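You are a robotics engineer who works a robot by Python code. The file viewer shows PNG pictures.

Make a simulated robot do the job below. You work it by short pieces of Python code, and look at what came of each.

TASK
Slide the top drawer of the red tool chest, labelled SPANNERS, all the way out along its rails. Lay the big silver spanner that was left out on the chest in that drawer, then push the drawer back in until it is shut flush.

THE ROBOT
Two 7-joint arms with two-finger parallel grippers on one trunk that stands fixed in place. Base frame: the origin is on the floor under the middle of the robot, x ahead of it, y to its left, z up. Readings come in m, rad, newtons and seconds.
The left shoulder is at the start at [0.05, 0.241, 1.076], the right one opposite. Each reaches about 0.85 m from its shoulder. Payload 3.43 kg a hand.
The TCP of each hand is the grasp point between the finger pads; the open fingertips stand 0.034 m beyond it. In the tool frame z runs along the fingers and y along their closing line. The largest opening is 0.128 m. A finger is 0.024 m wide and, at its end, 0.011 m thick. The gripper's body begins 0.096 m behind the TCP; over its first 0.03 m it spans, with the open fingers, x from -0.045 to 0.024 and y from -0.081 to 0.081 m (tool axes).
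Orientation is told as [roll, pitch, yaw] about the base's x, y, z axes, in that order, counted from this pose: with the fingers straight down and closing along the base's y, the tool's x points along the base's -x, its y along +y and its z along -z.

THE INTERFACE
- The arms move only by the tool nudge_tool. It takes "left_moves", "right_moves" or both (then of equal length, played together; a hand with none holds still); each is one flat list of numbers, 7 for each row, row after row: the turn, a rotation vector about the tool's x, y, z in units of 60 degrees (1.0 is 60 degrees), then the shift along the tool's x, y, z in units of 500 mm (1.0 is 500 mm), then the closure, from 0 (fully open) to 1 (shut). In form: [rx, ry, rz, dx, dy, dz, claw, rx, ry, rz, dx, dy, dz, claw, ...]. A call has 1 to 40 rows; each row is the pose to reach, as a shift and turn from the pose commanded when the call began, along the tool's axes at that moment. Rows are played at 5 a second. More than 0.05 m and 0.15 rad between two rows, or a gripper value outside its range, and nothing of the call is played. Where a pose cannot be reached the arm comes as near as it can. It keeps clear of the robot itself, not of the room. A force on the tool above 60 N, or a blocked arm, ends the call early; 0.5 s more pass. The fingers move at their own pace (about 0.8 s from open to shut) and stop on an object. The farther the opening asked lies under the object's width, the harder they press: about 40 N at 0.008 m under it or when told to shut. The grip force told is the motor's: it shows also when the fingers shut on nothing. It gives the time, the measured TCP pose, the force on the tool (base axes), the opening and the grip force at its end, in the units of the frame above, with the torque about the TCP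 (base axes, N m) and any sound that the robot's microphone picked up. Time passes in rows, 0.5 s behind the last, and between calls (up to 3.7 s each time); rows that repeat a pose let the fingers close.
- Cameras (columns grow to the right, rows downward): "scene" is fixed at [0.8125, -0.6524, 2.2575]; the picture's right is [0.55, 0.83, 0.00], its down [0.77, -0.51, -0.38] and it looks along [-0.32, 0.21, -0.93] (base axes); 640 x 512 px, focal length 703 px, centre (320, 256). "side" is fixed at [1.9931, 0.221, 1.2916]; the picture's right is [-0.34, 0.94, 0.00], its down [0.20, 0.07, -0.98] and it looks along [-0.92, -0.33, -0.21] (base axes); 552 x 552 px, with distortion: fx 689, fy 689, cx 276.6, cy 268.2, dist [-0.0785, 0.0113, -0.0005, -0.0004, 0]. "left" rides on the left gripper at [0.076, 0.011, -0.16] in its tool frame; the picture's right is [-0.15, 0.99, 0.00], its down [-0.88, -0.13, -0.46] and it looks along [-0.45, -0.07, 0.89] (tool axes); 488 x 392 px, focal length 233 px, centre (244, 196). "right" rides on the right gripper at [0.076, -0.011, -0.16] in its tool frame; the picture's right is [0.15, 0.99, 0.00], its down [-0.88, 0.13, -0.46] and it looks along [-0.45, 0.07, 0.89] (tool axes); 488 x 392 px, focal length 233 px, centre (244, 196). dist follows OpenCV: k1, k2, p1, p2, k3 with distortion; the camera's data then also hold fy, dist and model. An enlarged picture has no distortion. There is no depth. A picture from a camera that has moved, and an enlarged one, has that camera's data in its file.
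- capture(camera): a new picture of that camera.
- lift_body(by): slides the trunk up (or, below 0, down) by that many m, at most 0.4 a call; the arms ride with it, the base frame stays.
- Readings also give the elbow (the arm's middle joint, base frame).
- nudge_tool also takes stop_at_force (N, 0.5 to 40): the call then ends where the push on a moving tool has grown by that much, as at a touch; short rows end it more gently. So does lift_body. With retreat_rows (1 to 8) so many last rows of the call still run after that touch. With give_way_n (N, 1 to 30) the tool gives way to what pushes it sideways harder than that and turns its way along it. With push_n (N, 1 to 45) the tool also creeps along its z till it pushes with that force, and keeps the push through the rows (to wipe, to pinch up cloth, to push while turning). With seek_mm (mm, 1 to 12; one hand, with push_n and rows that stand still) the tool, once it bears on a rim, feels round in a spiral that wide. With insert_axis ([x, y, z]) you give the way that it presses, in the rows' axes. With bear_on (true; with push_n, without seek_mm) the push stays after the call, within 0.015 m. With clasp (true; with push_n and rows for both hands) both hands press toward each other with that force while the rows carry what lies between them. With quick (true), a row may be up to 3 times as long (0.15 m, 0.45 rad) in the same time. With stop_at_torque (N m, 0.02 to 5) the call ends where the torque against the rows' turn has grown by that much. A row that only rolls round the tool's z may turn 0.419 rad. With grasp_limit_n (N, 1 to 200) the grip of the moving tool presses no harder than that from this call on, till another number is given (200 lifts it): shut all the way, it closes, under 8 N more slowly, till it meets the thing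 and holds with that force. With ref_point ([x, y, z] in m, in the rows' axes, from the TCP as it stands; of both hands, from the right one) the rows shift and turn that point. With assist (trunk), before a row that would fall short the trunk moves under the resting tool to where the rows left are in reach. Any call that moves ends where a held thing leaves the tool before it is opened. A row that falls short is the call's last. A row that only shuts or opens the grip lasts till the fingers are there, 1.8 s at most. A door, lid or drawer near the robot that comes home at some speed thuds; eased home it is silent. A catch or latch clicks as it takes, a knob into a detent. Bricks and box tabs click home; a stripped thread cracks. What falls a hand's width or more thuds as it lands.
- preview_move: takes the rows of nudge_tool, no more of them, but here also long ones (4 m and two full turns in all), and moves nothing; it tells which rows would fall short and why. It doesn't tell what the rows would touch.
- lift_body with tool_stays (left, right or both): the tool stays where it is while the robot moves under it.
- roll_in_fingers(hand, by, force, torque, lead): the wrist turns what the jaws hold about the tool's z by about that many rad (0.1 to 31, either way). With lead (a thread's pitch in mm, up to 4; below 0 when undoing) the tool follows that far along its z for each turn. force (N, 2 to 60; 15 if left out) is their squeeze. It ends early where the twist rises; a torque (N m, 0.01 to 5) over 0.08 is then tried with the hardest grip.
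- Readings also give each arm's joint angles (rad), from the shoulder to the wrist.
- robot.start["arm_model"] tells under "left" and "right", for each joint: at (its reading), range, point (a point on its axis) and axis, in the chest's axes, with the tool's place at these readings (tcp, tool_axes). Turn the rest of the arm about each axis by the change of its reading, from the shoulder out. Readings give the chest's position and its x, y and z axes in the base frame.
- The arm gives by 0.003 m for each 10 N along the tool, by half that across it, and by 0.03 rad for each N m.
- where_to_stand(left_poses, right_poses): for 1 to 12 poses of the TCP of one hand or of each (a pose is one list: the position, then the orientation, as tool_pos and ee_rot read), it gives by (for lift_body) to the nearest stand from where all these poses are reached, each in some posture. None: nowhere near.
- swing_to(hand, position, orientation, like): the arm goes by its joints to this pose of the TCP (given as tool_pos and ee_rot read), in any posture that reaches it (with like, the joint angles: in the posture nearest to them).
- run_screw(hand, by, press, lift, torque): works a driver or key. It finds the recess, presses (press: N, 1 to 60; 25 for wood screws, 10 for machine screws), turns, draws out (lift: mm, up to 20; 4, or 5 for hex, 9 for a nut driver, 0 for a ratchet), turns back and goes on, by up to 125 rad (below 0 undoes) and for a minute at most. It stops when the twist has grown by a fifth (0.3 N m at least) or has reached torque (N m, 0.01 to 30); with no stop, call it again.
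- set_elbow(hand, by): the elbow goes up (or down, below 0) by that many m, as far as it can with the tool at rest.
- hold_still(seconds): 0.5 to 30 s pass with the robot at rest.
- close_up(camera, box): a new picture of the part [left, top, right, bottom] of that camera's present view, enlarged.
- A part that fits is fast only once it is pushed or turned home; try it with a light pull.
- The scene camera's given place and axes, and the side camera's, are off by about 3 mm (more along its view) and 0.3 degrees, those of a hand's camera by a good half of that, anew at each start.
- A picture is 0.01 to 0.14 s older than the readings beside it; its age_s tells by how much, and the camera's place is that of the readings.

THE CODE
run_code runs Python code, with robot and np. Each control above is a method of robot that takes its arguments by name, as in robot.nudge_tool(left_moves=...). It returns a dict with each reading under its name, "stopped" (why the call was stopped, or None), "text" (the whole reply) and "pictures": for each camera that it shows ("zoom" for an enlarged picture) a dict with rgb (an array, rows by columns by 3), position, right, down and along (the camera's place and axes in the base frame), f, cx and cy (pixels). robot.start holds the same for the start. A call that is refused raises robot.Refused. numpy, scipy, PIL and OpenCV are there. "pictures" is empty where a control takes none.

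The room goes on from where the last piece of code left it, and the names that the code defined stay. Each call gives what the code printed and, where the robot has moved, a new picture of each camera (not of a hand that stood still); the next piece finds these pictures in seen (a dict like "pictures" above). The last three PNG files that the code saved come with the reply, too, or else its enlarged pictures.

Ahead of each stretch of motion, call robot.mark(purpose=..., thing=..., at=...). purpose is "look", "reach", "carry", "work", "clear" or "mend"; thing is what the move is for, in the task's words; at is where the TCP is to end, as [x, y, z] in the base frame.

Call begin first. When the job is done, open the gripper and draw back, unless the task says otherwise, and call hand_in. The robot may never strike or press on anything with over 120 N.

Request:
begin()

```text
The code runs in /workdir/runs/start0.
clock: 0.0
left_tool_pos: [0.3719, -0.0143, 1.0663]
left_ee_rot: [-0.001, 0.001, 0.0]
left_contact_force: [-0.5, 0.2, 0.8]
left_torque: [0.03, -0.01, 0.02]
left_width: 0.1279
left_grip_force: 0.1
left_joint angles: [2.194, 0.171, -1.587, 1.522, 2.182, -1.686, 1.384]
left_elbow: [0.3008, 0.2739, 1.2544]
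right_tool_pos: [0.2477, -0.3643, 1.0353]
right_ee_rot: [0.0, 0.002, 0.002]
right_contact_force: [-0.5, -0.9, 0.7]
right_torque: [-0.01, 0.0, -0.03]
right_width: 0.128
right_grip_force: 0.0
right_joint angles: [0.487, 1.874, 0.148, 2.232, -0.93, 1.874, -2.431]
right_elbow: [0.0232, -0.5334, 1.1695]
trunk travel left (down, up): [-0.247, 0.154]
chest position: [0.0007, 0.0009, 1.0761]
chest axes: [[1.0, 0.0, 0.0], [0.0, 1.0, 0.0], [0.0, 0.0, 1.0]]
at 0 s; pictures: scene, right, left, side
```

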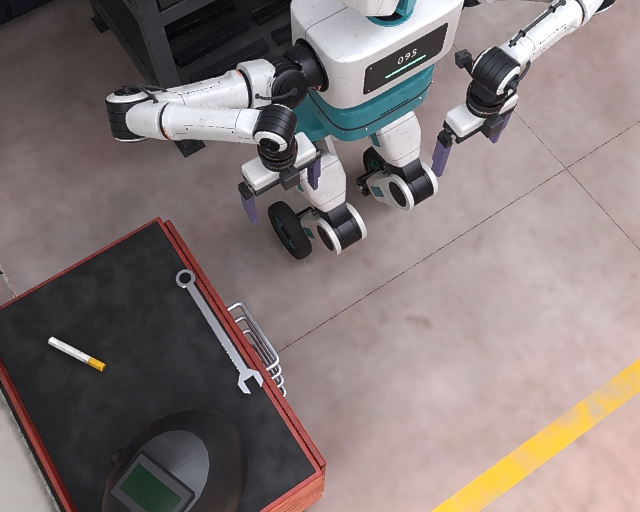

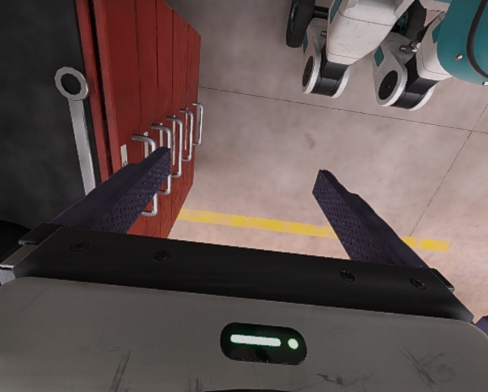

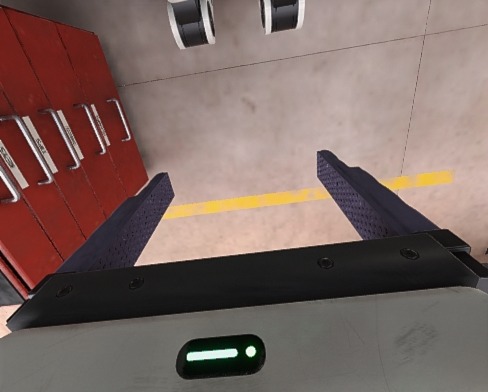

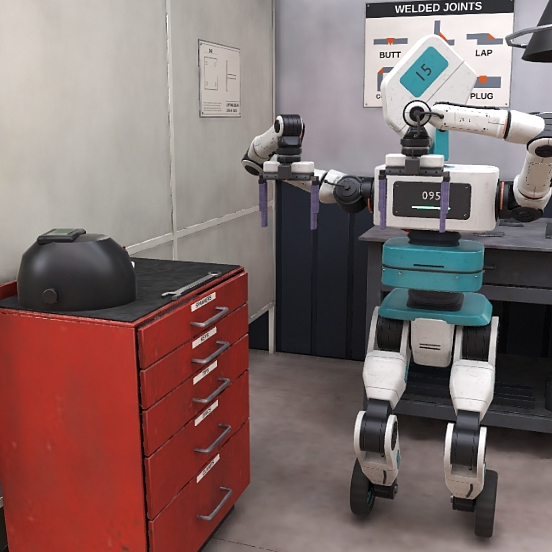

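```python
import json
from PIL import Image
st=robot.start
print(st.keys())
print(st['arm_model'])
for k,p in st['pictures'].items():
    print(k,{a:(b if a!='rgb' else b.shape) for a,b in p.items()})
z1=robot.close_up(camera='scene',box=[150,240,330,420])
z2=robot.close_up(camera='side',box=[130,240,270,380])
z3=robot.close_up(camera='right',box=[30,40,230,240])
for i,z in enumerate([z1,z2,z3]):
    p=z['pictures']['zoom']
    print({a:(b if a!='rgb' else b.shape) for a,b in p.items()})
```

```text
dict_keys(['stopped', 'text', 'clock', 'left_tool_pos', 'left_ee_rot', 'left_contact_force', 'left_torque', 'left_width', 'left_grip_force', 'left_joint angles', 'left_elbow', 'right_tool_pos', 'right_ee_rot', 'right_contact_force', 'right_torque', 'right_width', 'right_grip_force', 'right_joint angles', 'right_elbow', 'trunk travel left (down, up)', 'chest position', 'chest axes', 'pictures', 'arm_model'])
{'left': {'at': [2.19458, 0.17052, -1.58581, 1.5221, 2.18253, -1.68616, 1.38335], 'range': [[-1.15192, 2.96706], [-0.40143, 2.56563], [-2.56563, 2.56563], [0.03491, 2.51327], [-2.86234, 2.86234], [-2.00713, 2.00713], [-3.00197, 3.00197]], 'point': [[0.05, 0.1767, 0.0], [0.05, 0.2411, 0.0], [0.1244, 0.2569, 0.0535], [0.3009, 0.274, 0.1802], [0.3345, 0.1847, 0.2026], [0.3723, -0.0144, 0.226], [0.3723, -0.0144, 0.171]], 'axis': [[0.0, -1.0, 0.0], [-0.584, 0.0, 0.8117], [-0.8, -0.1697, -0.5756], [0.5819, 0.0148, -0.8131], [-0.1853, 0.976, -0.1148], [-0.9824, -0.1865, -0.0002], [-0.0002, -0.0004, 1.0]], 'slides': [False, False, False, False, False, False, False], 'tcp': [0.3724, -0.0143, -0.01], 'tool_axes': [[-1.0, -0.0001, -0.0002], [-0.0001, 1.0, 0.0004], [0.0002, 0.0004, -1.0]]}, 'right': {'at': [0.48695, 1.87483, 0.14765, 2.23315, -0.93096, 1.87501, -2.43194], 'range': [[-1.15192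, 2.96706], [-0.40143, 2.56563], [-2.56563, 2.56563], [0.03491, 2.51327], [-2.86234, 2.86234], [-2.00713, 2.00713], [-3.00197, 3.00197]], 'point': [[0.05, -0.1768, 0.0], [0.05, -0.2412, 0.0], [0.037, -0.3299, 0.0246], [0.0227, -0.536, 0.0938], [0.0999, -0.4909, 0.134], [0.2476, -0.3641, 0.1952], [0.2476, -0.3641, 0.1402]], 'axis': [[0.0, -1.0, 0.0], [-0.8838, 0.0, -0.4679], [-0.1401, -0.9541, 0.2646], [-0.5715, 0.2962, 0.7652], [0.7237, 0.6214, 0.3], [-0.6514, 0.7587, 0.0], [0.0003, 0.0003, -1.0]], 'slides': [False, False, False, False, False, False, False], 'tcp': [0.2477, -0.3641, -0.0408], 'tool_axes': [[-1.0, 0.0001, -0.0003], [0.0001, 1.0, 0.0003], [0.0003, 0.0003, -1.0]]}}
scene {'position': array([ 0.8125, -0.6524,  2.2575]), 'right': array([0.5534, 0.8329, 0.    ]), 'down': array([ 0.7711, -0.5123, -0.3782]), 'along': array([-0.315 ,  0.2093, -0.9257]), 'f': 703.4, 'cx': 320.0, 'cy': 256.0, 'age_s': 0.078, 'rgb': (512, 640, 3)}
right {'position': array([ 0.1709, -0.3744,  1.1944]), 'right': array([-1.458e-01,  9.893e-01,  2.000e-04]), 'down': array([0.8803, 0.1297, 0.4563]), 'along': array([ 0.4514,  0.0667, -0.8899]), 'f': 233.4, 'cx': 244.0, 'cy': 196.0, 'age_s': 0.047, 'rgb': (392, 488, 3)}
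left {'position': array([ 0.296 , -0.0036,  1.2249]), 'right': array([0.1464, 0.9892, 0.0012]), 'down': array([ 0.8806, -0.1309,  0.4554]), 'along': array([ 0.4507, -0.0657, -0.8903]), 'f': 233.4, 'cx': 244.0, 'cy': 196.0, 'age_s': 0.028, 'rgb': (392, 488, 3)}
side {'position': array([1.9931, 0.221 , 1.2916]), 'right': array([-0.3362,  0.9418,  0.    ]), 'down': array([ 0.2013,  0.0719, -0.9769]), 'along': array([-0.92  , -0.3284, -0.2138]), 'f': 689.0, 'cx': 276.6, 'cy': 268.2, 'fy': 689.0, 'dist': array([-0.0785,  0.0113, -0.0005, -0.0004,  0.    ]), 'model': 'radial', 'age_s': 0.053, 'rgb': (552, 552, 3)}
{'position': array([ 0.8125, -0.6524,  2.2575]), 'right': array([0.5534, 0.8329, 0.    ]), 'down': array([ 0.7711, -0.5123, -0.3782]), 'along': array([-0.315 ,  0.2093, -0.9257]), 'f': 2000.7, 'cx': 547.6, 'cy': 45.5, 'age_s': 0.078, 'rgb': (512, 640, 3)}
{'position': array([1.9931, 0.221 , 1.2916]), 'right': array([-0.3362,  0.9418,  0.    ]), 'down': array([ 0.2013,  0.0719, -0.9769]), 'along': array([-0.92  , -0.3284, -0.2138]), 'f': 2700.9, 'cx': 577.7, 'cy': 111.1, 'age_s': 0.053, 'rgb': (552, 552, 3)}
{'position': array([ 0.1709, -0.3744,  1.1944]), 'right': array([-1.458e-01,  9.893e-01,  2.000e-04]), 'down': array([0.8803, 0.1297, 0.4563]), 'along': array([ 0.4514,  0.0667, -0.8899]), 'f': 457.5, 'cx': 467.4, 'cy': 305.8, 'age_s': 0.047, 'rgb': (392, 488, 3)}
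at 0 s; pictures: 002_zoom.png, 003_zoom.png, 004_zoom.png
```

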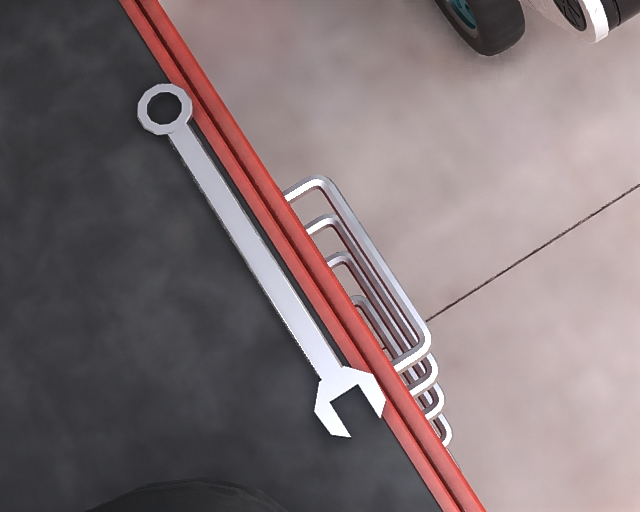

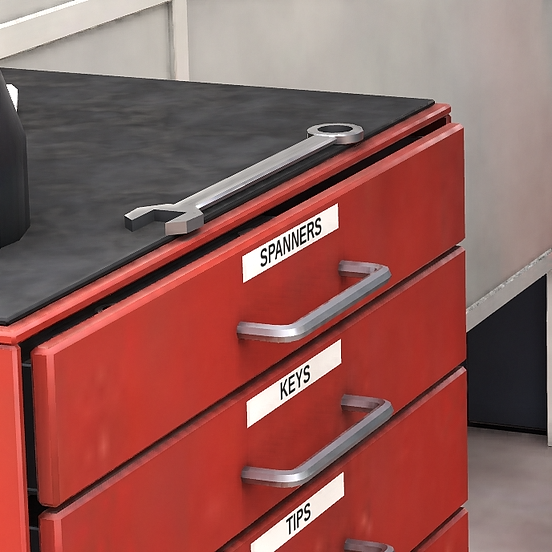

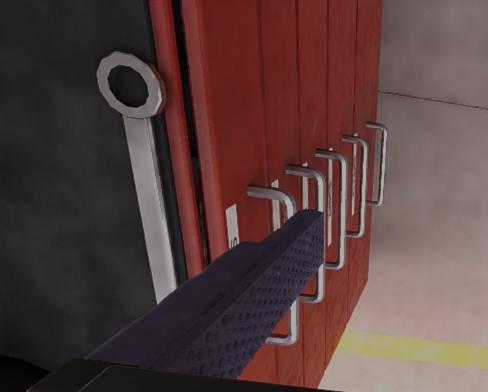

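```python
from scipy.spatial.transform import Rotation as Rot
import cv2
np.set_printoptions(precision=4,suppress=True)
def ray(p,u,v):
    x=(u-p['cx'])/p['f']; y=(v-p['cy'])/p.get('fy',p['f'])
    if 'dist' in p and p['dist'] is not None:
        K=np.array([[p['f'],0,p['cx']],[0,p['fy'],p['cy']],[0,0,1]])
        x,y=cv2.undistortPoints(np.array([[[u,v]]],float),K,np.array(p['dist']))[0,0]
    d=np.array(p['along'])+x*np.array(p['right'])+y*np.array(p['down'])
    return np.array(p['position']),d/np.linalg.norm(d)
def tri(*obs):
    A=np.zeros((3,3));b=np.zeros(3);rs=[]
    for p,u,v in obs:
        o,d=ray(p,u,v);M=np.eye(3)-np.outer(d,d);A+=M;b+=M@o;rs.append((o,M))
    X=np.linalg.solve(A,b)
    return X,[round(float(np.linalg.norm(M@(X-o))),4) for o,M in rs]
def onz(p,u,v,z):
    o,d=ray(p,u,v);return o+d*(z-o[2])/d[2]
def proj(p,X):
    d=np.array(X)-p['position'];zz=d@p['along']
    return np.array([p['cx']+p['f']*(d@p['right'])/zz,p['cy']+p['f']*(d@p['down'])/zz])
Z1,Z2,Z3=[z['pictures']['zoom'] for z in (z1,z2,z3)]
print('ring',tri((Z1,165,108),(Z2,335,129),(Z3,128,86)))
print('post near',tri((Z2,343,267),(Z3,250,191)))
print('corner near',tri((Z1,323,182),(Z2,384,272),(Z3,289,198)))
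print('corner far',tri((Z1,426,343),(Z2,294,333),(Z3,293,338)))
def zoom(cam,box):
    return robot.close_up(camera=cam,box=box)['pictures']['zoom']
A=zoom('scene',[205,290,305,400]);B=zoom('side',[155,262,250,340]);C=zoom('left',[0,80,150,220])
```

```text
ring (array([ 0.2153, -0.6024,  0.8497]), [0.0017, 0.0023, 0.0021])
post near (array([ 0.2982, -0.5603,  0.7701]), [0.0017, 0.0017])
corner near (array([ 0.3022, -0.526 ,  0.7691]), [0.0025, 0.0031, 0.0036])
corner far (array([ 0.4555, -0.5258,  0.7686]), [0.0026, 0.0021, 0.0023])
at 0 s; pictures: 005_zoom.png, 006_zoom.png, 007_zoom.png
```

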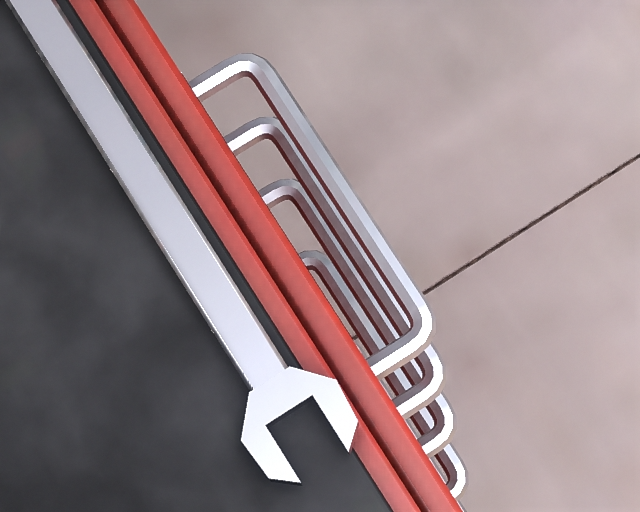

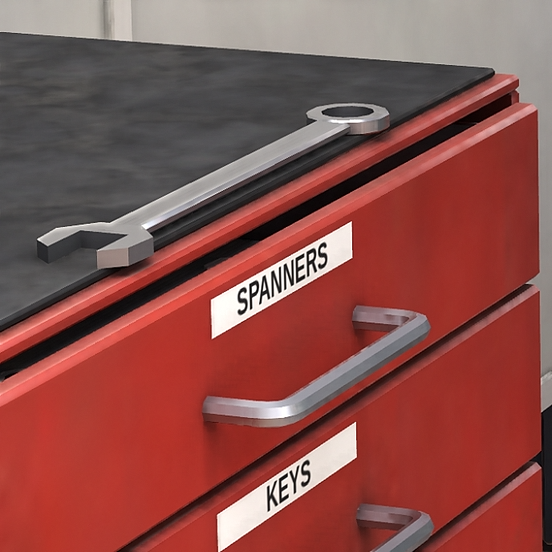

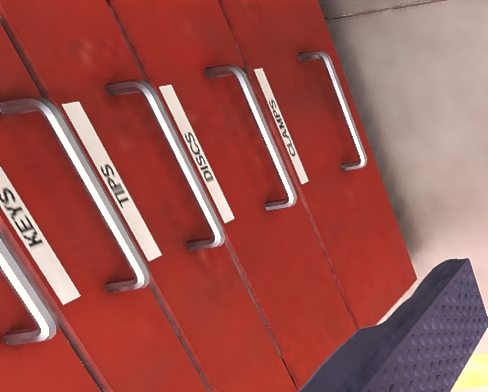

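```python
S=st['pictures']
print('jaw tip1',tri((A,299,483),(B,49,245)),'jaw tip 1b',tri((A,270,478),(B,37,239)))
print('jaw tip2',tri((A,348,451),(B,97,251)),'jaw tip 2b',tri((A,357,422),(B,128,249)))
D=zoom('scene',[130,200,230,300]);E=zoom('scene',[270,420,370,512]);F=zoom('side',[110,295,190,385])
```

```text
jaw tip1 (array([ 0.5049, -0.6146,  0.8521]), [0.0004, 0.0004]) jaw tip 1b (array([ 0.4965, -0.6244,  0.852 ]), [0.0002, 0.0002])
jaw tip2 (array([ 0.5051, -0.5903,  0.8517]), [0.0002, 0.0002]) jaw tip 2b (array([ 0.4963, -0.5802,  0.8512]), [0.0001, 0.0001])
at 0 s; pictures: 008_zoom.png, 009_zoom.png, 010_zoom.png
```

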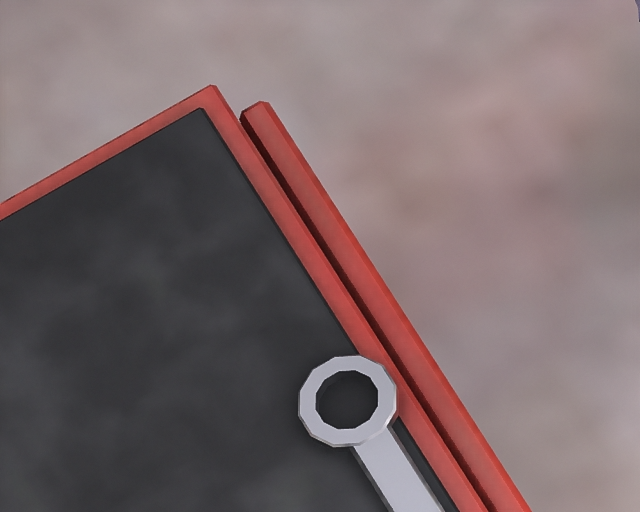

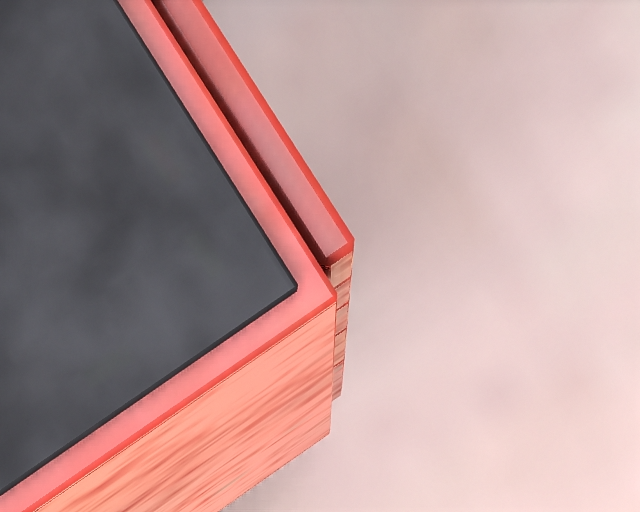

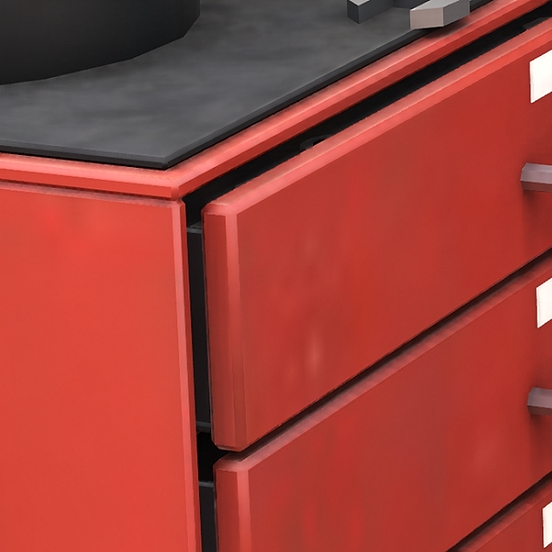

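```python
print('mat near',tri((D,201,108),(B,493,69)))
print('mat far',tri((E,296,288),(F,165,159)))
print('top near',tri((D,213,87),(B,516,75)))
print('top far',tri((E,333,296),(F,178,177)))
print('drawer near',tri((D,265,103),(B,533,105)))
print('drawer far',tri((E,349,241),(F,233,207)))
print('ring',tri((D,347,400),(B,348,111)))
zs=0.8515
for n,(p,u,v) in dict(ring=(D,347,400),sh1=(A,250,389),sh2=(A,286,368),sh3=(D,355,447),sh4=(D,387,428)).items(): print(n,onz(p,u,v,zs))
print('bar',onz(A,285,110,0.769),onz(A,400,275,0.769),onz(A,342,195,0.769))
print('bar edges',onz(A,334,199,0.769),onz(A,352,187,0.769))
print('posts',onz(A,215,77,0.769),onz(A,395,354,0.769))
def ony(p,u,v,y):
    o,d=ray(p,u,v);return o+d*(y-o[1])/d[1]
print('bottom of front',ony(F,245,447,-0.56),ony(F,240,215,-0.56))
print('post far',ony(B,207,409,-0.56),'near',ony(B,357,317,-0.56))
print('spanner thickness',ony(B,129,249,-0.5802),ony(B,129,265,-0.5802))
print('helmet',onz(S['scene'],200,410,0.9),onz(S['scene'],245,460,0.9))
```

```text
mat near (array([ 0.0618, -0.5886,  0.8432]), [0.0009, 0.0009])
mat far (array([ 0.7011, -0.5882,  0.8436]), [0.0005, 0.0005])
top near (array([ 0.0534, -0.5791,  0.8388]), [0.0007, 0.0007])
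top far (array([ 0.7099, -0.5783,  0.8401]), [0.0011, 0.0011])
drawer near (array([ 0.0664, -0.5636,  0.8263]), [0.0012, 0.0012])
drawer far (array([ 0.6968, -0.563 ,  0.8264]), [0.0006, 0.0006])
ring (array([ 0.2181, -0.6024,  0.8521]), [0.0005, 0.0005])
ring [ 0.2176 -0.602   0.8515]
sh1 [ 0.4584 -0.6113  0.8515]
sh2 [ 0.4592 -0.5935  0.8515]
sh3 [ 0.2375 -0.6094  0.8515]
sh4 [ 0.2376 -0.5942  0.8515]
bar [ 0.332  -0.5257  0.769 ] [ 0.4303 -0.5229  0.769 ] [ 0.3825 -0.5251  0.769 ]
bar edges [ 0.3821 -0.5293  0.769 ] [ 0.3818 -0.5191  0.769 ]
posts [ 0.2994 -0.5449  0.769 ] [ 0.4607 -0.5447  0.769 ]
bottom of front [ 0.6995 -0.56    0.734 ] [ 0.6959 -0.56    0.8235]
post far [ 0.465  -0.56    0.7718] near [ 0.305  -0.56    0.7719]
spanner thickness [ 0.4952 -0.5802  0.851 ] [ 0.4957 -0.5802  0.8439]
helmet [ 0.4887 -0.7129  0.9   ] [ 0.6153 -0.6892  0.9   ]
at 0 s; pictures: none, as the robot has not moved
```

```python
G=zoom('side',[235,130,345,240]);H=zoom('scene',[0,200,330,512])
print('back corner',onz(S['scene'],0,365,0.84),onz(S['scene'],65,500,0.84))
print(proj(G,st['right_tool_pos']),proj(G,np.array(st['right_tool_pos'])+[0,0.064,0]),proj(G,np.array(st['right_tool_pos'])+[0,-0.064,-0.034]),proj(G,np.array(st['right_tool_pos'])+[0,-0.081,0.096]))
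I=zoom('scene',[220,110,340,230])
```

```text
back corner [ 0.1684 -1.011   0.84  ] [ 0.4797 -1.015   0.84  ]
[274.7013 427.1434] [388.7637 432.743 ] [163.3732 483.5176] [133.1751 243.5038]
at 0 s; pictures: 011_zoom.png, 012_zoom.png, 013_zoom.png
```

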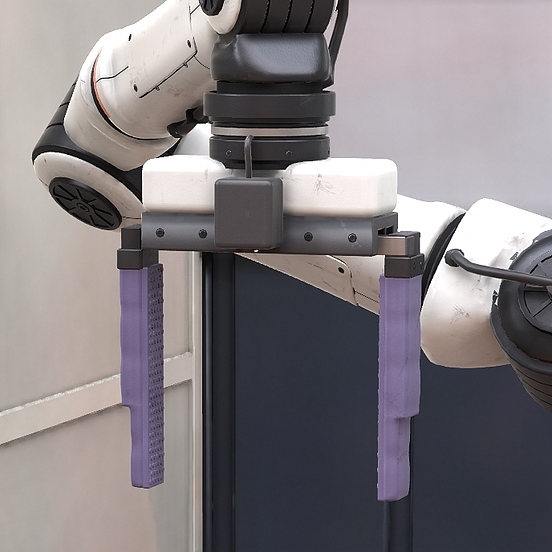

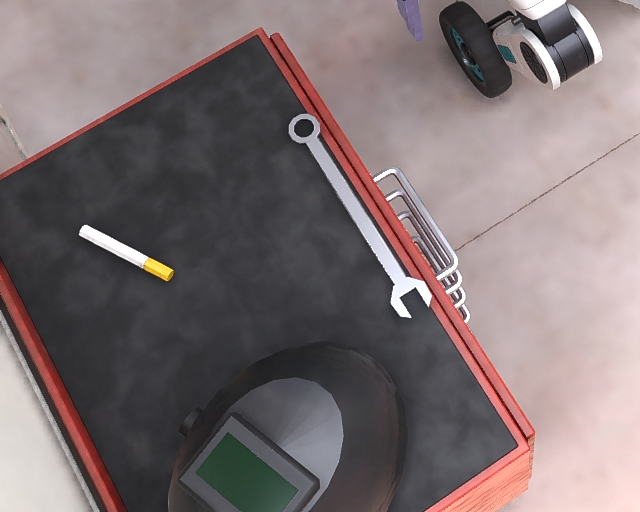

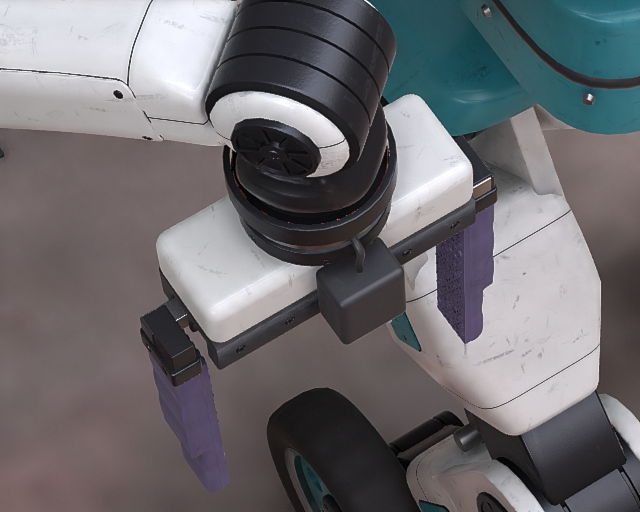

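```python
R0=np.diag([-1.,1,-1])
def Rm(rpy): return Rot.from_euler('xyz',rpy).as_matrix()@R0
last=st
def pose(h='right'): return np.array(last[h+'_tool_pos']),Rm(last[h+'_ee_rot'])
def clo(w): return float(np.clip(1-w/0.128,0,1))
def rows_from(pts,h='right',base=None):
    p0,Ra=base if base is not None else pose(h)
    out=[]
    for p,R,c in pts:
        rv=Rot.from_matrix(Ra.T@R).as_rotvec() if R is not None else np.zeros(3)
        out+=list(rv/np.radians(60))+list(Ra.T@(np.array(p)-p0)/0.5)+[c]
    return [float(x) for x in out]
def ease(n):
    t=np.arange(1,n+1)/n
    return 0.5-0.5*np.cos(np.pi*t)
def bez(P,s):
    P=[np.array(p,float) for p in P]
    def f(t):
        Q=P
        while len(Q)>1: Q=[(1-t)*a+t*b for a,b in zip(Q[:-1],Q[1:])]
        return Q[0]
    ts=np.linspace(0,1,400);X=np.array([f(t) for t in ts]);L=np.r_[0,np.cumsum(np.linalg.norm(np.diff(X,axis=0),axis=1))]
    return [f(np.interp(k*L[-1],L,ts)) for k in s]
def show(r):
    global last
    last=r
    print(r['text'])
Rd=Rm([0,0,0])
plan=[([0.381,-0.524,0.875],Rd,0.78),([0.381,-0.524,0.78],Rd,0.78)]+[([0.381,y,0.78],Rd,0.9) for y in (-0.42,-0.32,-0.25,-0.2,-0.17,-0.14)]+[([0.381,-0.2,0.89],Rd,0.78),([0.355,-0.602,0.92],Rd,0.6),([0.355,-0.602,0.879],Rd,0.6),([0.37,-0.42,0.9],Rd,0.9),([0.37,-0.42,0.78],Rd,0.9)]
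print(robot.preview_move(right_moves=rows_from(plan))['text'])
```

```text
right hand would fall short: row 10, 11, 12 (row 10: joint 7 at its end (1 is at the shoulder); short by 0.067 m and 0.0 rad; another posture of the arm reaches the last pose; with assist the robot looks for a place from which the rows are in reach)
at 0 s; pictures: scene, side
```

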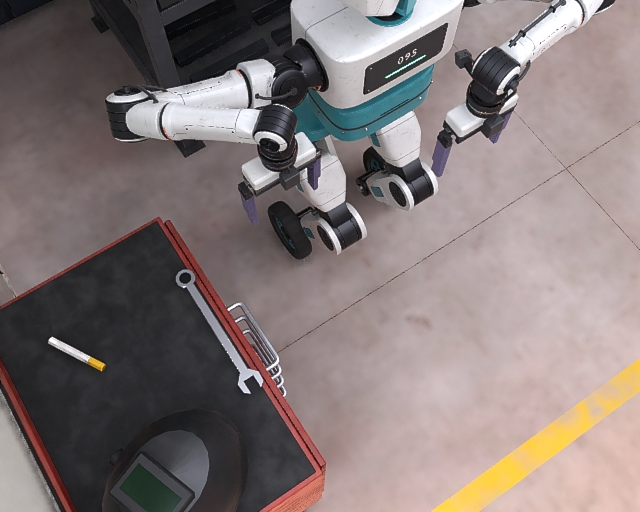

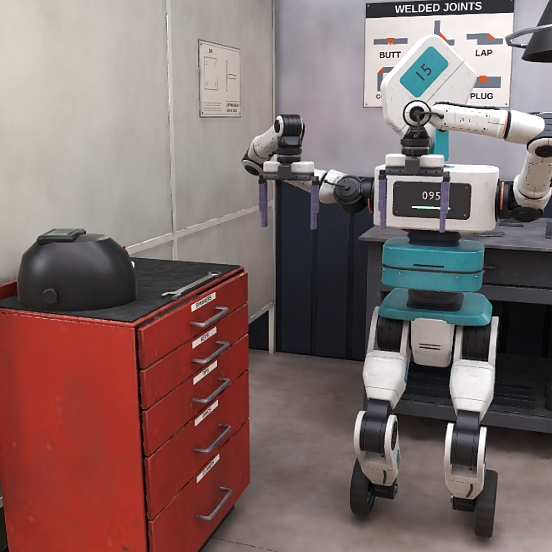

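```python
from scipy.optimize import least_squares
am=st['arm_model']['right'];cp=np.array(st['chest position'])
def fk(q,am=am,cp=cp):
    R=np.eye(3);t=np.zeros(3);pts=[]
    for i in range(7):
        a=np.array(am['axis'][i]);p=np.array(am['point'][i])
        pts.append(R@p+t+cp)
        Ri=Rot.from_rotvec(a/np.linalg.norm(a)*(q[i]-am['at'][i])).as_matrix()
        t=R@(p-Ri@p)+t;R=R@Ri
    return R@np.array(am['tcp'])+t+cp,R@np.array(am['tool_axes']).T,pts
def ik(p,R,q0,ez=None):
    def f(q):
        P,Q,pts=fk(q)
        e=list(P-p)+list(0.3*Rot.from_matrix(Q@R.T).as_rotvec())+list(0.001*(q-q0))
        if ez is not None:e.append(0.3*(pts[3][2]-ez))
        return e
    s=least_squares(f,q0);return s.x,np.linalg.norm(s.fun[:6]),fk(s.x)[2][3]
q0=np.array(am['at'])
for name,p in dict(handle=[0.381,-0.524,0.78],out=[0.381,-0.2,0.78],span=[0.355,-0.602,0.879]).items():
    for ez in (0.95,1.0,1.05,1.1,1.15,1.2,1.24):
        print(name,ez,*ik(np.array(p),Rd,q0,ez))
for yaw in (-1,1):
    Rf=Rm([0,0,np.pi])
    pl=[([0.3,-0.42,0.98],Rm([0,0,yaw*np.pi/2]),0.5)]+[(p,Rm([0,0,yaw*(np.pi-0.001)]),c) for p,R,c in plan]
    print(yaw,robot.preview_move(right_moves=rows_from(pl))['text'])
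```

```text
handle 0.95 [ 0.1327  1.133   0.0832  1.6684 -1.994   1.8197 -3.0867] 5.596690007347032e-06 [ 0.0876 -0.5217  0.9501]
handle 1.0 [ 0.1351  1.3172 -0.0925  1.6684 -1.8168  1.6403 -3.0236] 4.8088100400186114e-06 [ 0.0811 -0.5399  1.    ]
handle 1.05 [ 3.5829  1.6625 -3.6951  1.6694 -1.6646  1.4687 -2.9943] 0.0002838277919909125 [ 0.0826 -0.548   1.0483]
handle 1.1 [ 2.4577  1.4519 -2.733   1.6677 -1.5029  1.2854 -2.992 ] 0.0001276828327027149 [ 0.0931 -0.5471  1.0992]
handle 1.15 [ 2.657   1.2659 -3.1077  1.6679 -1.3179  1.0921 -3.0256] 6.236269134145943e-05 [ 0.112  -0.5357  1.1498]
handle 1.2 [-0.515   2.0979 -0.1483  1.6684 -1.0583  0.8787 -3.1283] 1.5474655620372175e-05 [ 0.1435 -0.5096  1.1999]
handle 1.24 [-0.6115  2.3482 -0.3138  1.6684 -0.6463  0.6781 -3.3764] 3.629874705160615e-05 [ 0.1886 -0.4654  1.2396]
out 0.95 [ 0.9269  0.819  -1.0244  2.101  -1.9212  1.8156 -2.0226] 1.2080851860754546e-05 [ 0.2362 -0.4551  0.9499]
out 1.0 [-1.9629  2.2529  1.8177  2.1008 -1.8128  1.6392 -1.9682] 8.42743965306985e-06 [ 0.247  -0.4687  1.0003]
out 1.05 [-1.6893  2.2378  1.4993  2.1008 -1.718   1.4663 -1.9342] 5.238313670723154e-06 [ 0.2565 -0.4715  1.0502]
out 1.1 [-1.4245  2.2766  1.1892  2.1009 -1.6256  1.2901 -1.916 ] 6.471350235398493e-06 [ 0.2646 -0.4641  1.1002]
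out 1.15 [-1.195   2.3668  0.911   2.1009 -1.5254  1.1044 -1.9151] 8.566537570145923e-06 [ 0.2715 -0.4458  1.1501]
out 1.2 [-1.0083  2.5086  0.6673  2.1009 -1.3991  0.8991 -1.9417] 1.0346806624868711e-05 [ 0.2766 -0.4136  1.2   ]
out 1.24 [-0.8851  2.6703  0.485   2.1009 -1.2442  0.7068 -2.0096] 1.2131025183449647e-05 [ 0.2789 -0.3727  1.24  ]
span 0.95 [ 3.5045  2.0681 -2.7897  1.4972 -2.2177  2.1917 -3.4265] 6.73814398755814e-05 [ 0.1185 -0.516   0.9502]
span 1.0 [ 0.1814  1.2897  0.2686  1.497  -1.9088  1.9859 -3.2999] 8.185368480016689e-06 [ 0.0842 -0.5395  1.0001]
span 1.05 [ 2.9954  1.669  -2.762   1.4981 -1.6874  1.7939 -3.2531] 0.00023704971115250497 [ 0.0657 -0.5495  1.0507]
span 1.1 [ 0.4588  1.654  -0.4204  1.4969 -1.4992  1.6158 -3.2493] 2.1133048745541016e-05 [ 0.0592 -0.5498  1.1001]
span 1.15 [ 0.1034  1.8227 -0.2647  1.497  -1.3069  1.4366 -3.2797] 8.191834743070271e-06 [ 0.0625 -0.5417  1.15  ]
span 1.2 [-0.061   2.0068 -0.3227  1.497  -1.0822  1.2526 -3.3541] 1.1309255391596881e-05 [ 0.0773 -0.5239  1.1999]
span 1.24 [-0.1931  2.1784 -0.412   1.497  -0.8377  1.0974 -3.4717] 1.6994046138825047e-05 [ 0.1014 -0.4993  1.2398]
-1 right hand would fall short: row 2, 3, 4, 5, 6, 7, 8, 9, 10, 11, 12, 13, 14 (row 2: joint 7 at its end (1 is at the shoulder); short by 0.103 m and 2.88 rad; another posture of the arm reaches the last pose; with assist the robot looks for a place from which the rows are in reach)
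1 right hand would fall short: row 1, 2, 3, 4, 5, 6, 7, 8, 9, 10, 11, 12, 13, 14 (row 1: joint 6, 7 at its end (1 is at the shoulder); short by 0.059 m and 0.977 rad; another posture of the arm reaches the last pose; with assist the robot looks for a place from which the rows are in reach)
at 0 s; pictures: scene, side
```

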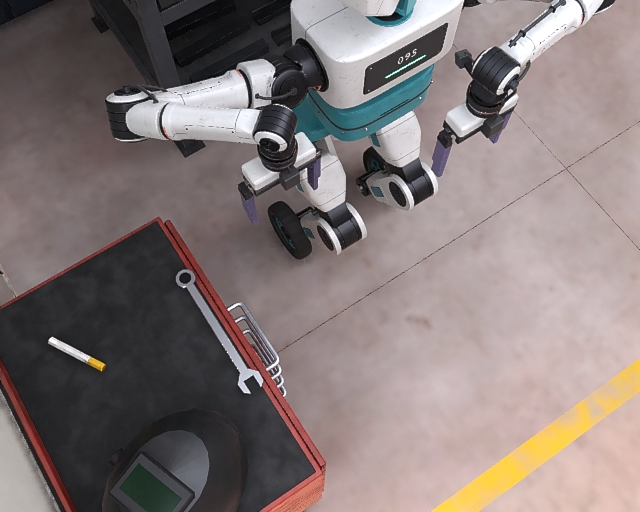

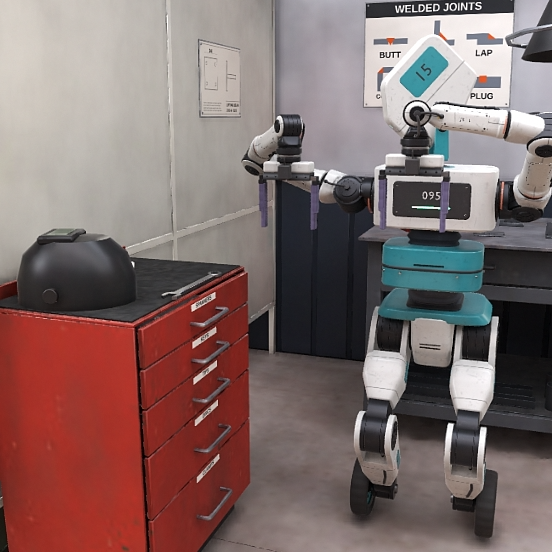

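```python
def rows_from(pts,h='right',base=None):
    p0,Ra=base if base is not None else pose(h)
    out=[];prev=np.zeros(3)
    for p,R,c in pts:
        rv=Rot.from_matrix(Ra.T@R).as_rotvec() if R is not None else np.zeros(3)
        n=np.linalg.norm(rv)
        if n>1e-6:
            alt=rv*(1-2*np.pi/n)
            if np.linalg.norm(alt-prev)<np.linalg.norm(rv-prev): rv=alt
        prev=rv
        out+=list(rv/np.radians(60))+list(Ra.T@(np.array(p)-p0)/0.5)+[c]
    return [float(x) for x in out]
Rf=Rm([0,0,np.pi])
pl=[([0.31,-0.44,1.0],Rm([0,0,-np.pi/2]),0.5)]+[(p,Rf,c) for p,R,c in plan]
r=robot.preview_move(right_moves=rows_from(pl));print(r['text'])
```

```text
right hand would fall short: row 9 (row 9: joint 1, 2 at its end (1 is at the shoulder); short by 0.012 m and 0.0 rad; another posture of the arm reaches the last pose; with assist the robot looks for a place from which the rows are in reach)
at 0 s; pictures: scene, side
```

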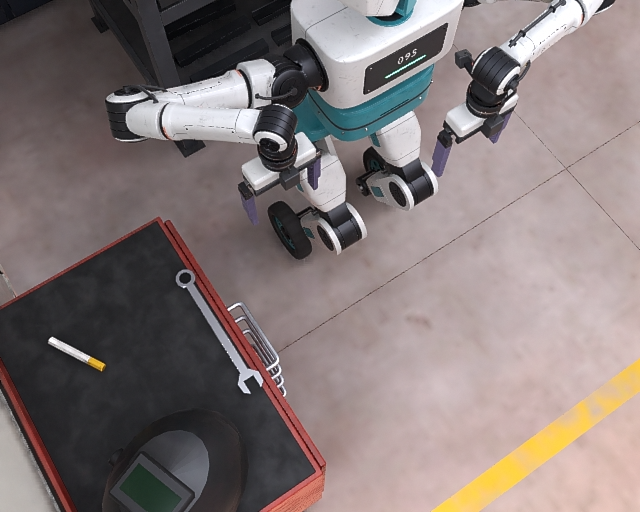

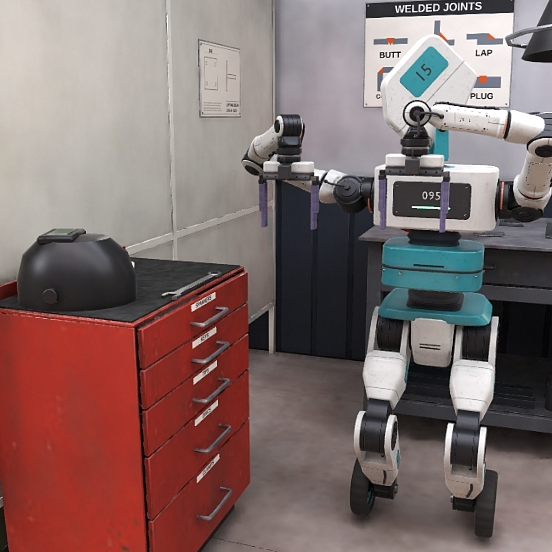

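```python
def trap(n,k=4):
    v=np.array([min(1,(i+1)/(k+1),(n-i)/(k+1)) for i in range(n)]);return np.cumsum(v)/v.sum()
p0,Ra=pose()
n=26;s=trap(n)
goal=np.array([0.381,-0.524,0.87])
P=bez([p0,[0.381,-0.524,1.0],goal],s)
y0=last['right_ee_rot'][2]
pts=[(p,Rm([0,0,y0+(-np.pi-y0)*k]),clo(0.028)*min(1,k*1.4)) for p,k in zip(P,s)]
rows=rows_from(pts)
pv=robot.preview_move(right_moves=rows)['text'];print(pv)
if 'would fall short' not in pv:
    robot.mark(purpose='reach',thing='handle of the top drawer labelled SPANNERS',at=[0.381,-0.524,0.78])
    show(robot.nudge_tool(right_moves=rows))
    J=zoom('right',[144,100,344,300]);K=zoom('side',[160,250,270,360])
```

```text
every row is in reach
clock: 5.5
left_tool_pos: [0.3719, -0.0143, 1.0663]
left_ee_rot: [-0.001, 0.001, 0.0]
left_contact_force: [0.0, -1.2, 0.2]
left_torque: [0.01, 0.02, -0.02]
left_width: 0.1279
left_grip_force: 0.0
left_joint angles: [2.196, 0.171, -1.585, 1.522, 2.183, -1.688, 1.382]
left_elbow: [0.3008, 0.2739, 1.2544]
right_tool_pos: [0.3801, -0.5243, 0.8697]
right_ee_rot: [-0.001, -0.003, 3.139]
right_contact_force: [-0.5, -0.1, 0.3]
right_torque: [0.04, 0.0, -0.02]
right_width: 0.0279
right_grip_force: 0.1
right_joint angles: [-0.295, 2.274, -0.276, 1.681, -0.836, 0.997, -0.106]
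right_elbow: [0.1306, -0.4798, 1.2544]
right joints allow a turn about the tool's z of: [3.316, -3.142]
trunk travel left (down, up): [-0.247, 0.154]
chest position: [0.0007, 0.0009, 1.0757]
chest axes: [[1.0, 0.0, 0.0], [0.0, 1.0, 0.0], [0.0, 0.0, 1.0]]
at 6 s; pictures: scene, right, side, 023_zoom.png, 024_zoom.png
```

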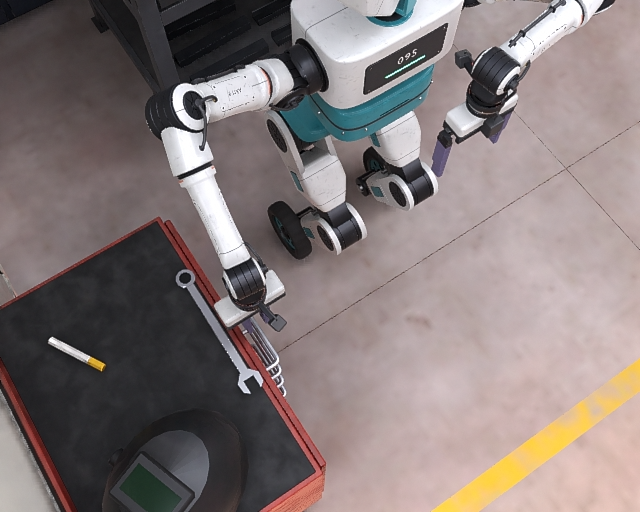

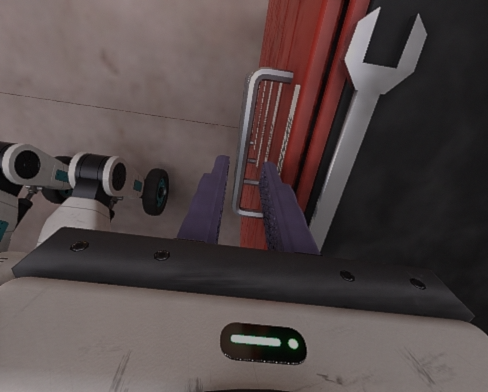

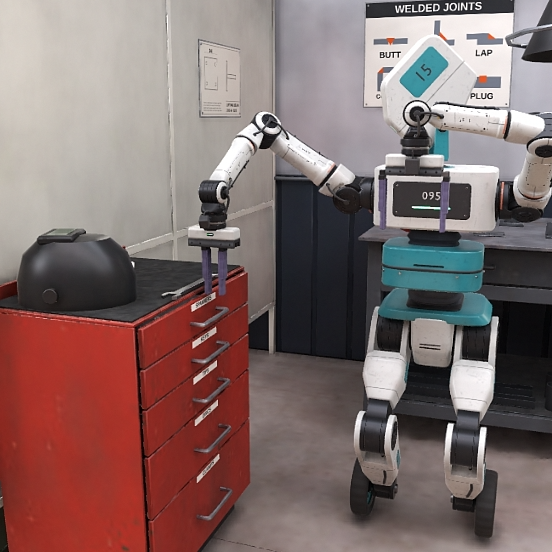

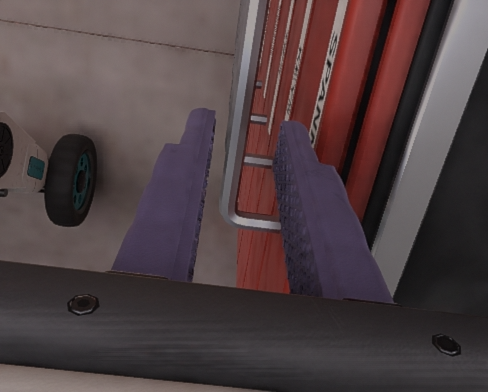

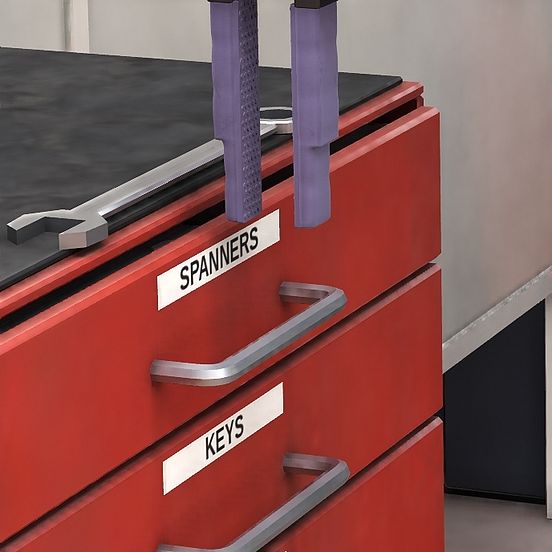

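```python
Rr=seen['right'];R1=Rr
print(onz(J,245,80,0.77),onz(J,232,190,0.77),onz(J,255,10,0.77),onz(Rr,251,90,0.77))
print('post far',tri((Rr,292,76),(K,153,371)), 'near post', onz(J,260,222,0.77))
print('jaw tips',onz(Rr,380,8,0.8515),onz(Rr,418,14,0.8515))
print('shaft',onz(Rr,356,91,0.8505),onz(Rr,379,95,0.8505),onz(Rr,311,228,0.8505),onz(Rr,327,235,0.8505))
print('tips',proj(K,[0.3801+0.012,-0.5243+0.014,0.8697-0.034]),proj(K,[0.3801+0.012,-0.5243-0.014,0.8697-0.034]))
```

```text
[ 0.3931 -0.521   0.77  ] [ 0.3222 -0.523   0.77  ] [ 0.4307 -0.5209  0.77  ] [ 0.4451 -0.5201  0.77  ]
post far (array([ 0.4639, -0.5594,  0.7712]), [0.0016, 0.0016]) near post [ 0.3012 -0.5445  0.77  ]
jaw tips [ 0.5046 -0.5876  0.8515] [ 0.5051 -0.6117  0.8515]
shaft [ 0.4586 -0.5902  0.8505] [ 0.4585 -0.6071  0.8505] [ 0.3416 -0.5908  0.8505] [ 0.3361 -0.6078  0.8505]
tips [298.5135 225.4899] [250.0618 221.003 ]
at 6 s; pictures: none, as the robot has not moved
```

```python
p0,Ra=pose()
goal=np.array([0.381,-0.5225,0.78])
pts=[(p0+(goal-p0)*k,Rf,clo(0.028)) for k in trap(6,2)]+[(goal,Rf,1.0)]
show(robot.nudge_tool(right_moves=rows_from(pts)))
K=zoom('side',[160,250,270,360])
```

```text
clock: 7.8
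left_tool_pos: [0.3719, -0.0144, 1.0663]
left_ee_rot: [-0.001, 0.001, 0.0]
left_contact_force: [-0.9, -0.3, -0.2]
left_torque: [0.03, 0.03, -0.03]
left_width: 0.1279
left_grip_force: 0.0
left_joint angles: [2.194, 0.171, -1.587, 1.524, 2.182, -1.684, 1.384]
left_elbow: [0.3008, 0.2739, 1.2544]
right_tool_pos: [0.3816, -0.5229, 0.7792]
right_ee_rot: [0.006, 0.003, 3.14]
right_contact_force: [-0.4, -0.4, 0.0]
right_torque: [0.03, -0.02, -0.01]
right_width: 0.0118
right_grip_force: 39.9
right_joint angles: [-0.555, 2.208, -0.211, 1.674, -0.915, 0.782, -0.052]
right_elbow: [0.1619, -0.4958, 1.2191]
right joints allow a turn about the tool's z of: [3.491, -3.142]
trunk travel left (down, up): [-0.247, 0.154]
chest position: [0.0007, 0.0008, 1.0766]
chest axes: [[1.0, 0.0, 0.0], [0.0, 1.0, 0.0001], [0.0, -0.0001, 1.0]]
at 8 s; pictures: scene, right, side, 027_zoom.png
```

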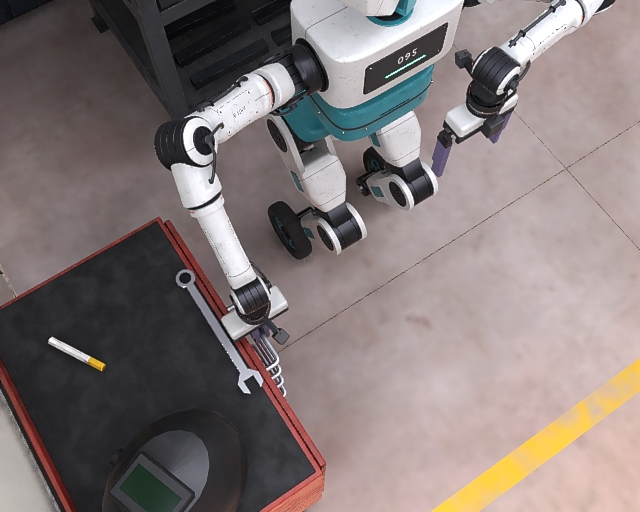

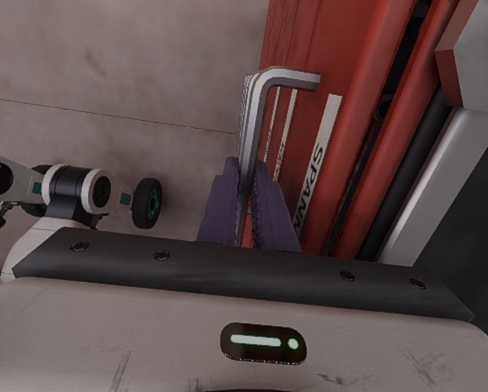

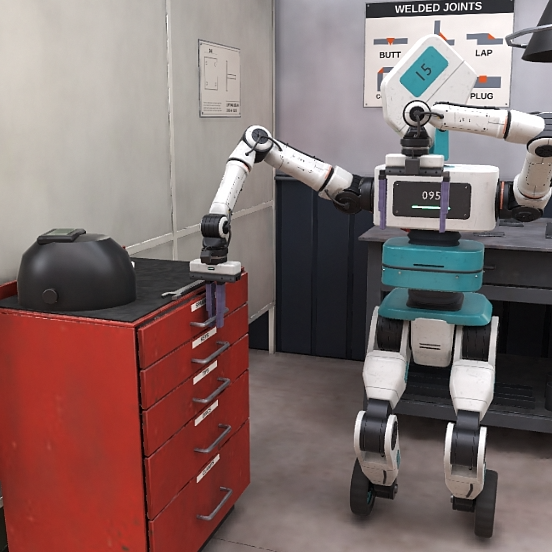

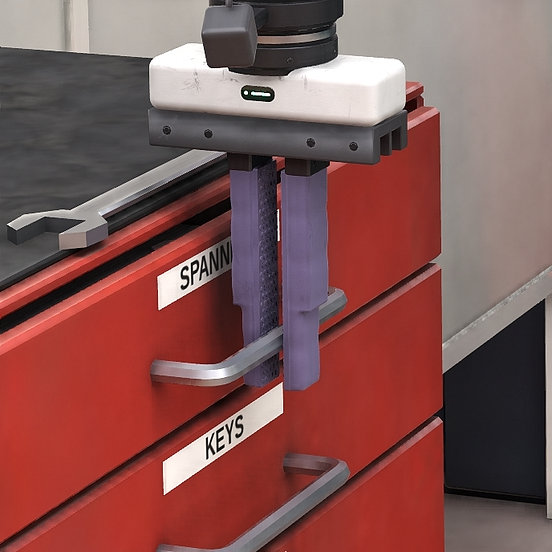

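```python
hx,hy,hz=0.381,-0.5225,0.78
cmd=np.array([hx,hy,hz])
robot.mark(purpose='work',thing='top drawer labelled SPANNERS: slide it all the way out',at=[hx,-0.2,hz])
goal=cmd+[0,0.19,0]
pts=[(cmd+(goal-cmd)*k,Rf,1.0) for k in trap(14,4)]
show(robot.nudge_tool(right_moves=rows_from(pts,base=(cmd,Rf))))
cmd=goal
```

```text
clock: 10.9
left_tool_pos: [0.3718, -0.0145, 1.0664]
left_ee_rot: [-0.001, 0.001, 0.0]
left_contact_force: [-0.4, 0.0, 0.5]
left_torque: [-0.03, 0.01, 0.0]
left_width: 0.1279
left_grip_force: 0.0
left_joint angles: [2.194, 0.171, -1.587, 1.524, 2.182, -1.684, 1.384]
left_elbow: [0.3008, 0.2739, 1.2544]
right_tool_pos: [0.3832, -0.3339, 0.7794]
right_ee_rot: [0.009, 0.005, 3.139]
right_contact_force: [0.4, -4.0, 0.6]
right_torque: [-0.26, -0.04, 0.01]
right_width: 0.0118
right_grip_force: 40.1
right_joint angles: [-0.728, 2.339, 0.216, 2.058, -1.279, 0.778, 0.744]
right_elbow: [0.2113, -0.4613, 1.2281]
right joints allow a turn about the tool's z of: [2.443, -3.665]
trunk travel left (down, up): [-0.247, 0.154]
chest position: [-0.0012, -0.0002, 1.0757]
chest axes: [[1.0, 0.0, 0.0], [0.0, 1.0, 0.0001], [0.0, -0.0001, 1.0]]
at 11 s; pictures: scene, right, side
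```

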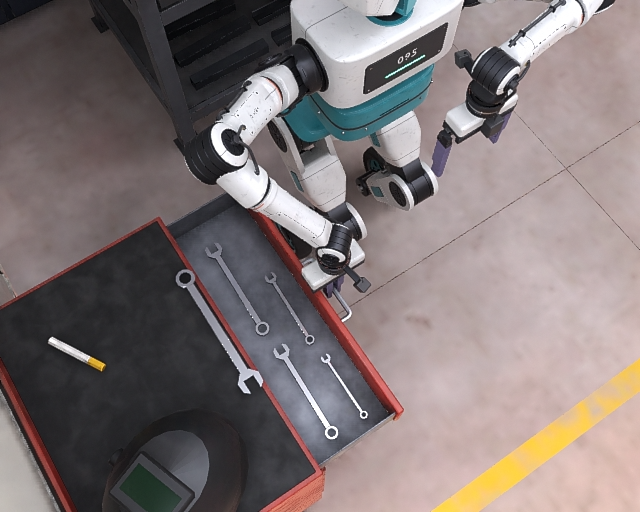

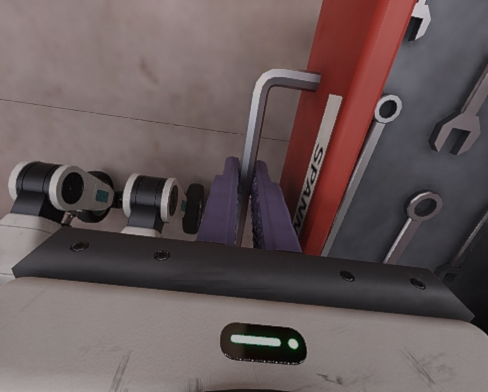

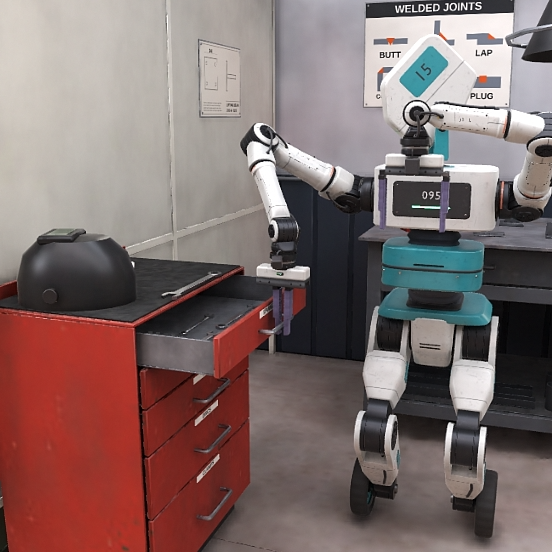

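```python
goal=np.array([hx,-0.155,hz])
pts=[(cmd+(goal-cmd)*k,Rf,1.0) for k in np.arange(1,37)/36]
rows=rows_from(pts,base=(cmd,Rf))
print(robot.preview_move(right_moves=rows)['text'])
show(robot.nudge_tool(right_moves=rows,stop_at_force=10))
```

```text
every row is in reach
clock: 16.9
left_tool_pos: [0.3718, -0.0145, 1.0663]
left_ee_rot: [-0.001, 0.001, 0.0]
left_contact_force: [0.0, -0.8, 0.1]
left_torque: [0.03, 0.02, -0.01]
left_width: 0.1279
left_grip_force: 0.2
left_joint angles: [2.194, 0.171, -1.585, 1.522, 2.183, -1.688, 1.382]
left_elbow: [0.3008, 0.2739, 1.2544]
right_tool_pos: [0.3837, -0.2106, 0.7786]
right_ee_rot: [0.009, 0.005, 3.141]
right_contact_force: [-0.9, -3.8, 0.4]
right_torque: [-0.01, -0.05, -0.01]
right_width: 0.0118
right_grip_force: 40.0
right_joint angles: [-0.983, 2.503, 0.632, 2.1, -1.389, 0.888, 1.171]
right_elbow: [0.2739, -0.4189, 1.2052]
right joints allow a turn about the tool's z of: [1.745, -4.189]
trunk travel left (down, up): [-0.247, 0.154]
chest position: [0.0001, -0.0006, 1.0743]
chest axes: [[1.0, 0.0, 0.0], [0.0, 1.0, 0.0003], [0.0, -0.0003, 1.0]]
stopped in row 27 (right hand): the force on the tool changed by as much as was asked; the commanded pose now lies on the row's line, as far along as the tool got
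at 17 s; pictures: scene, right, side
```

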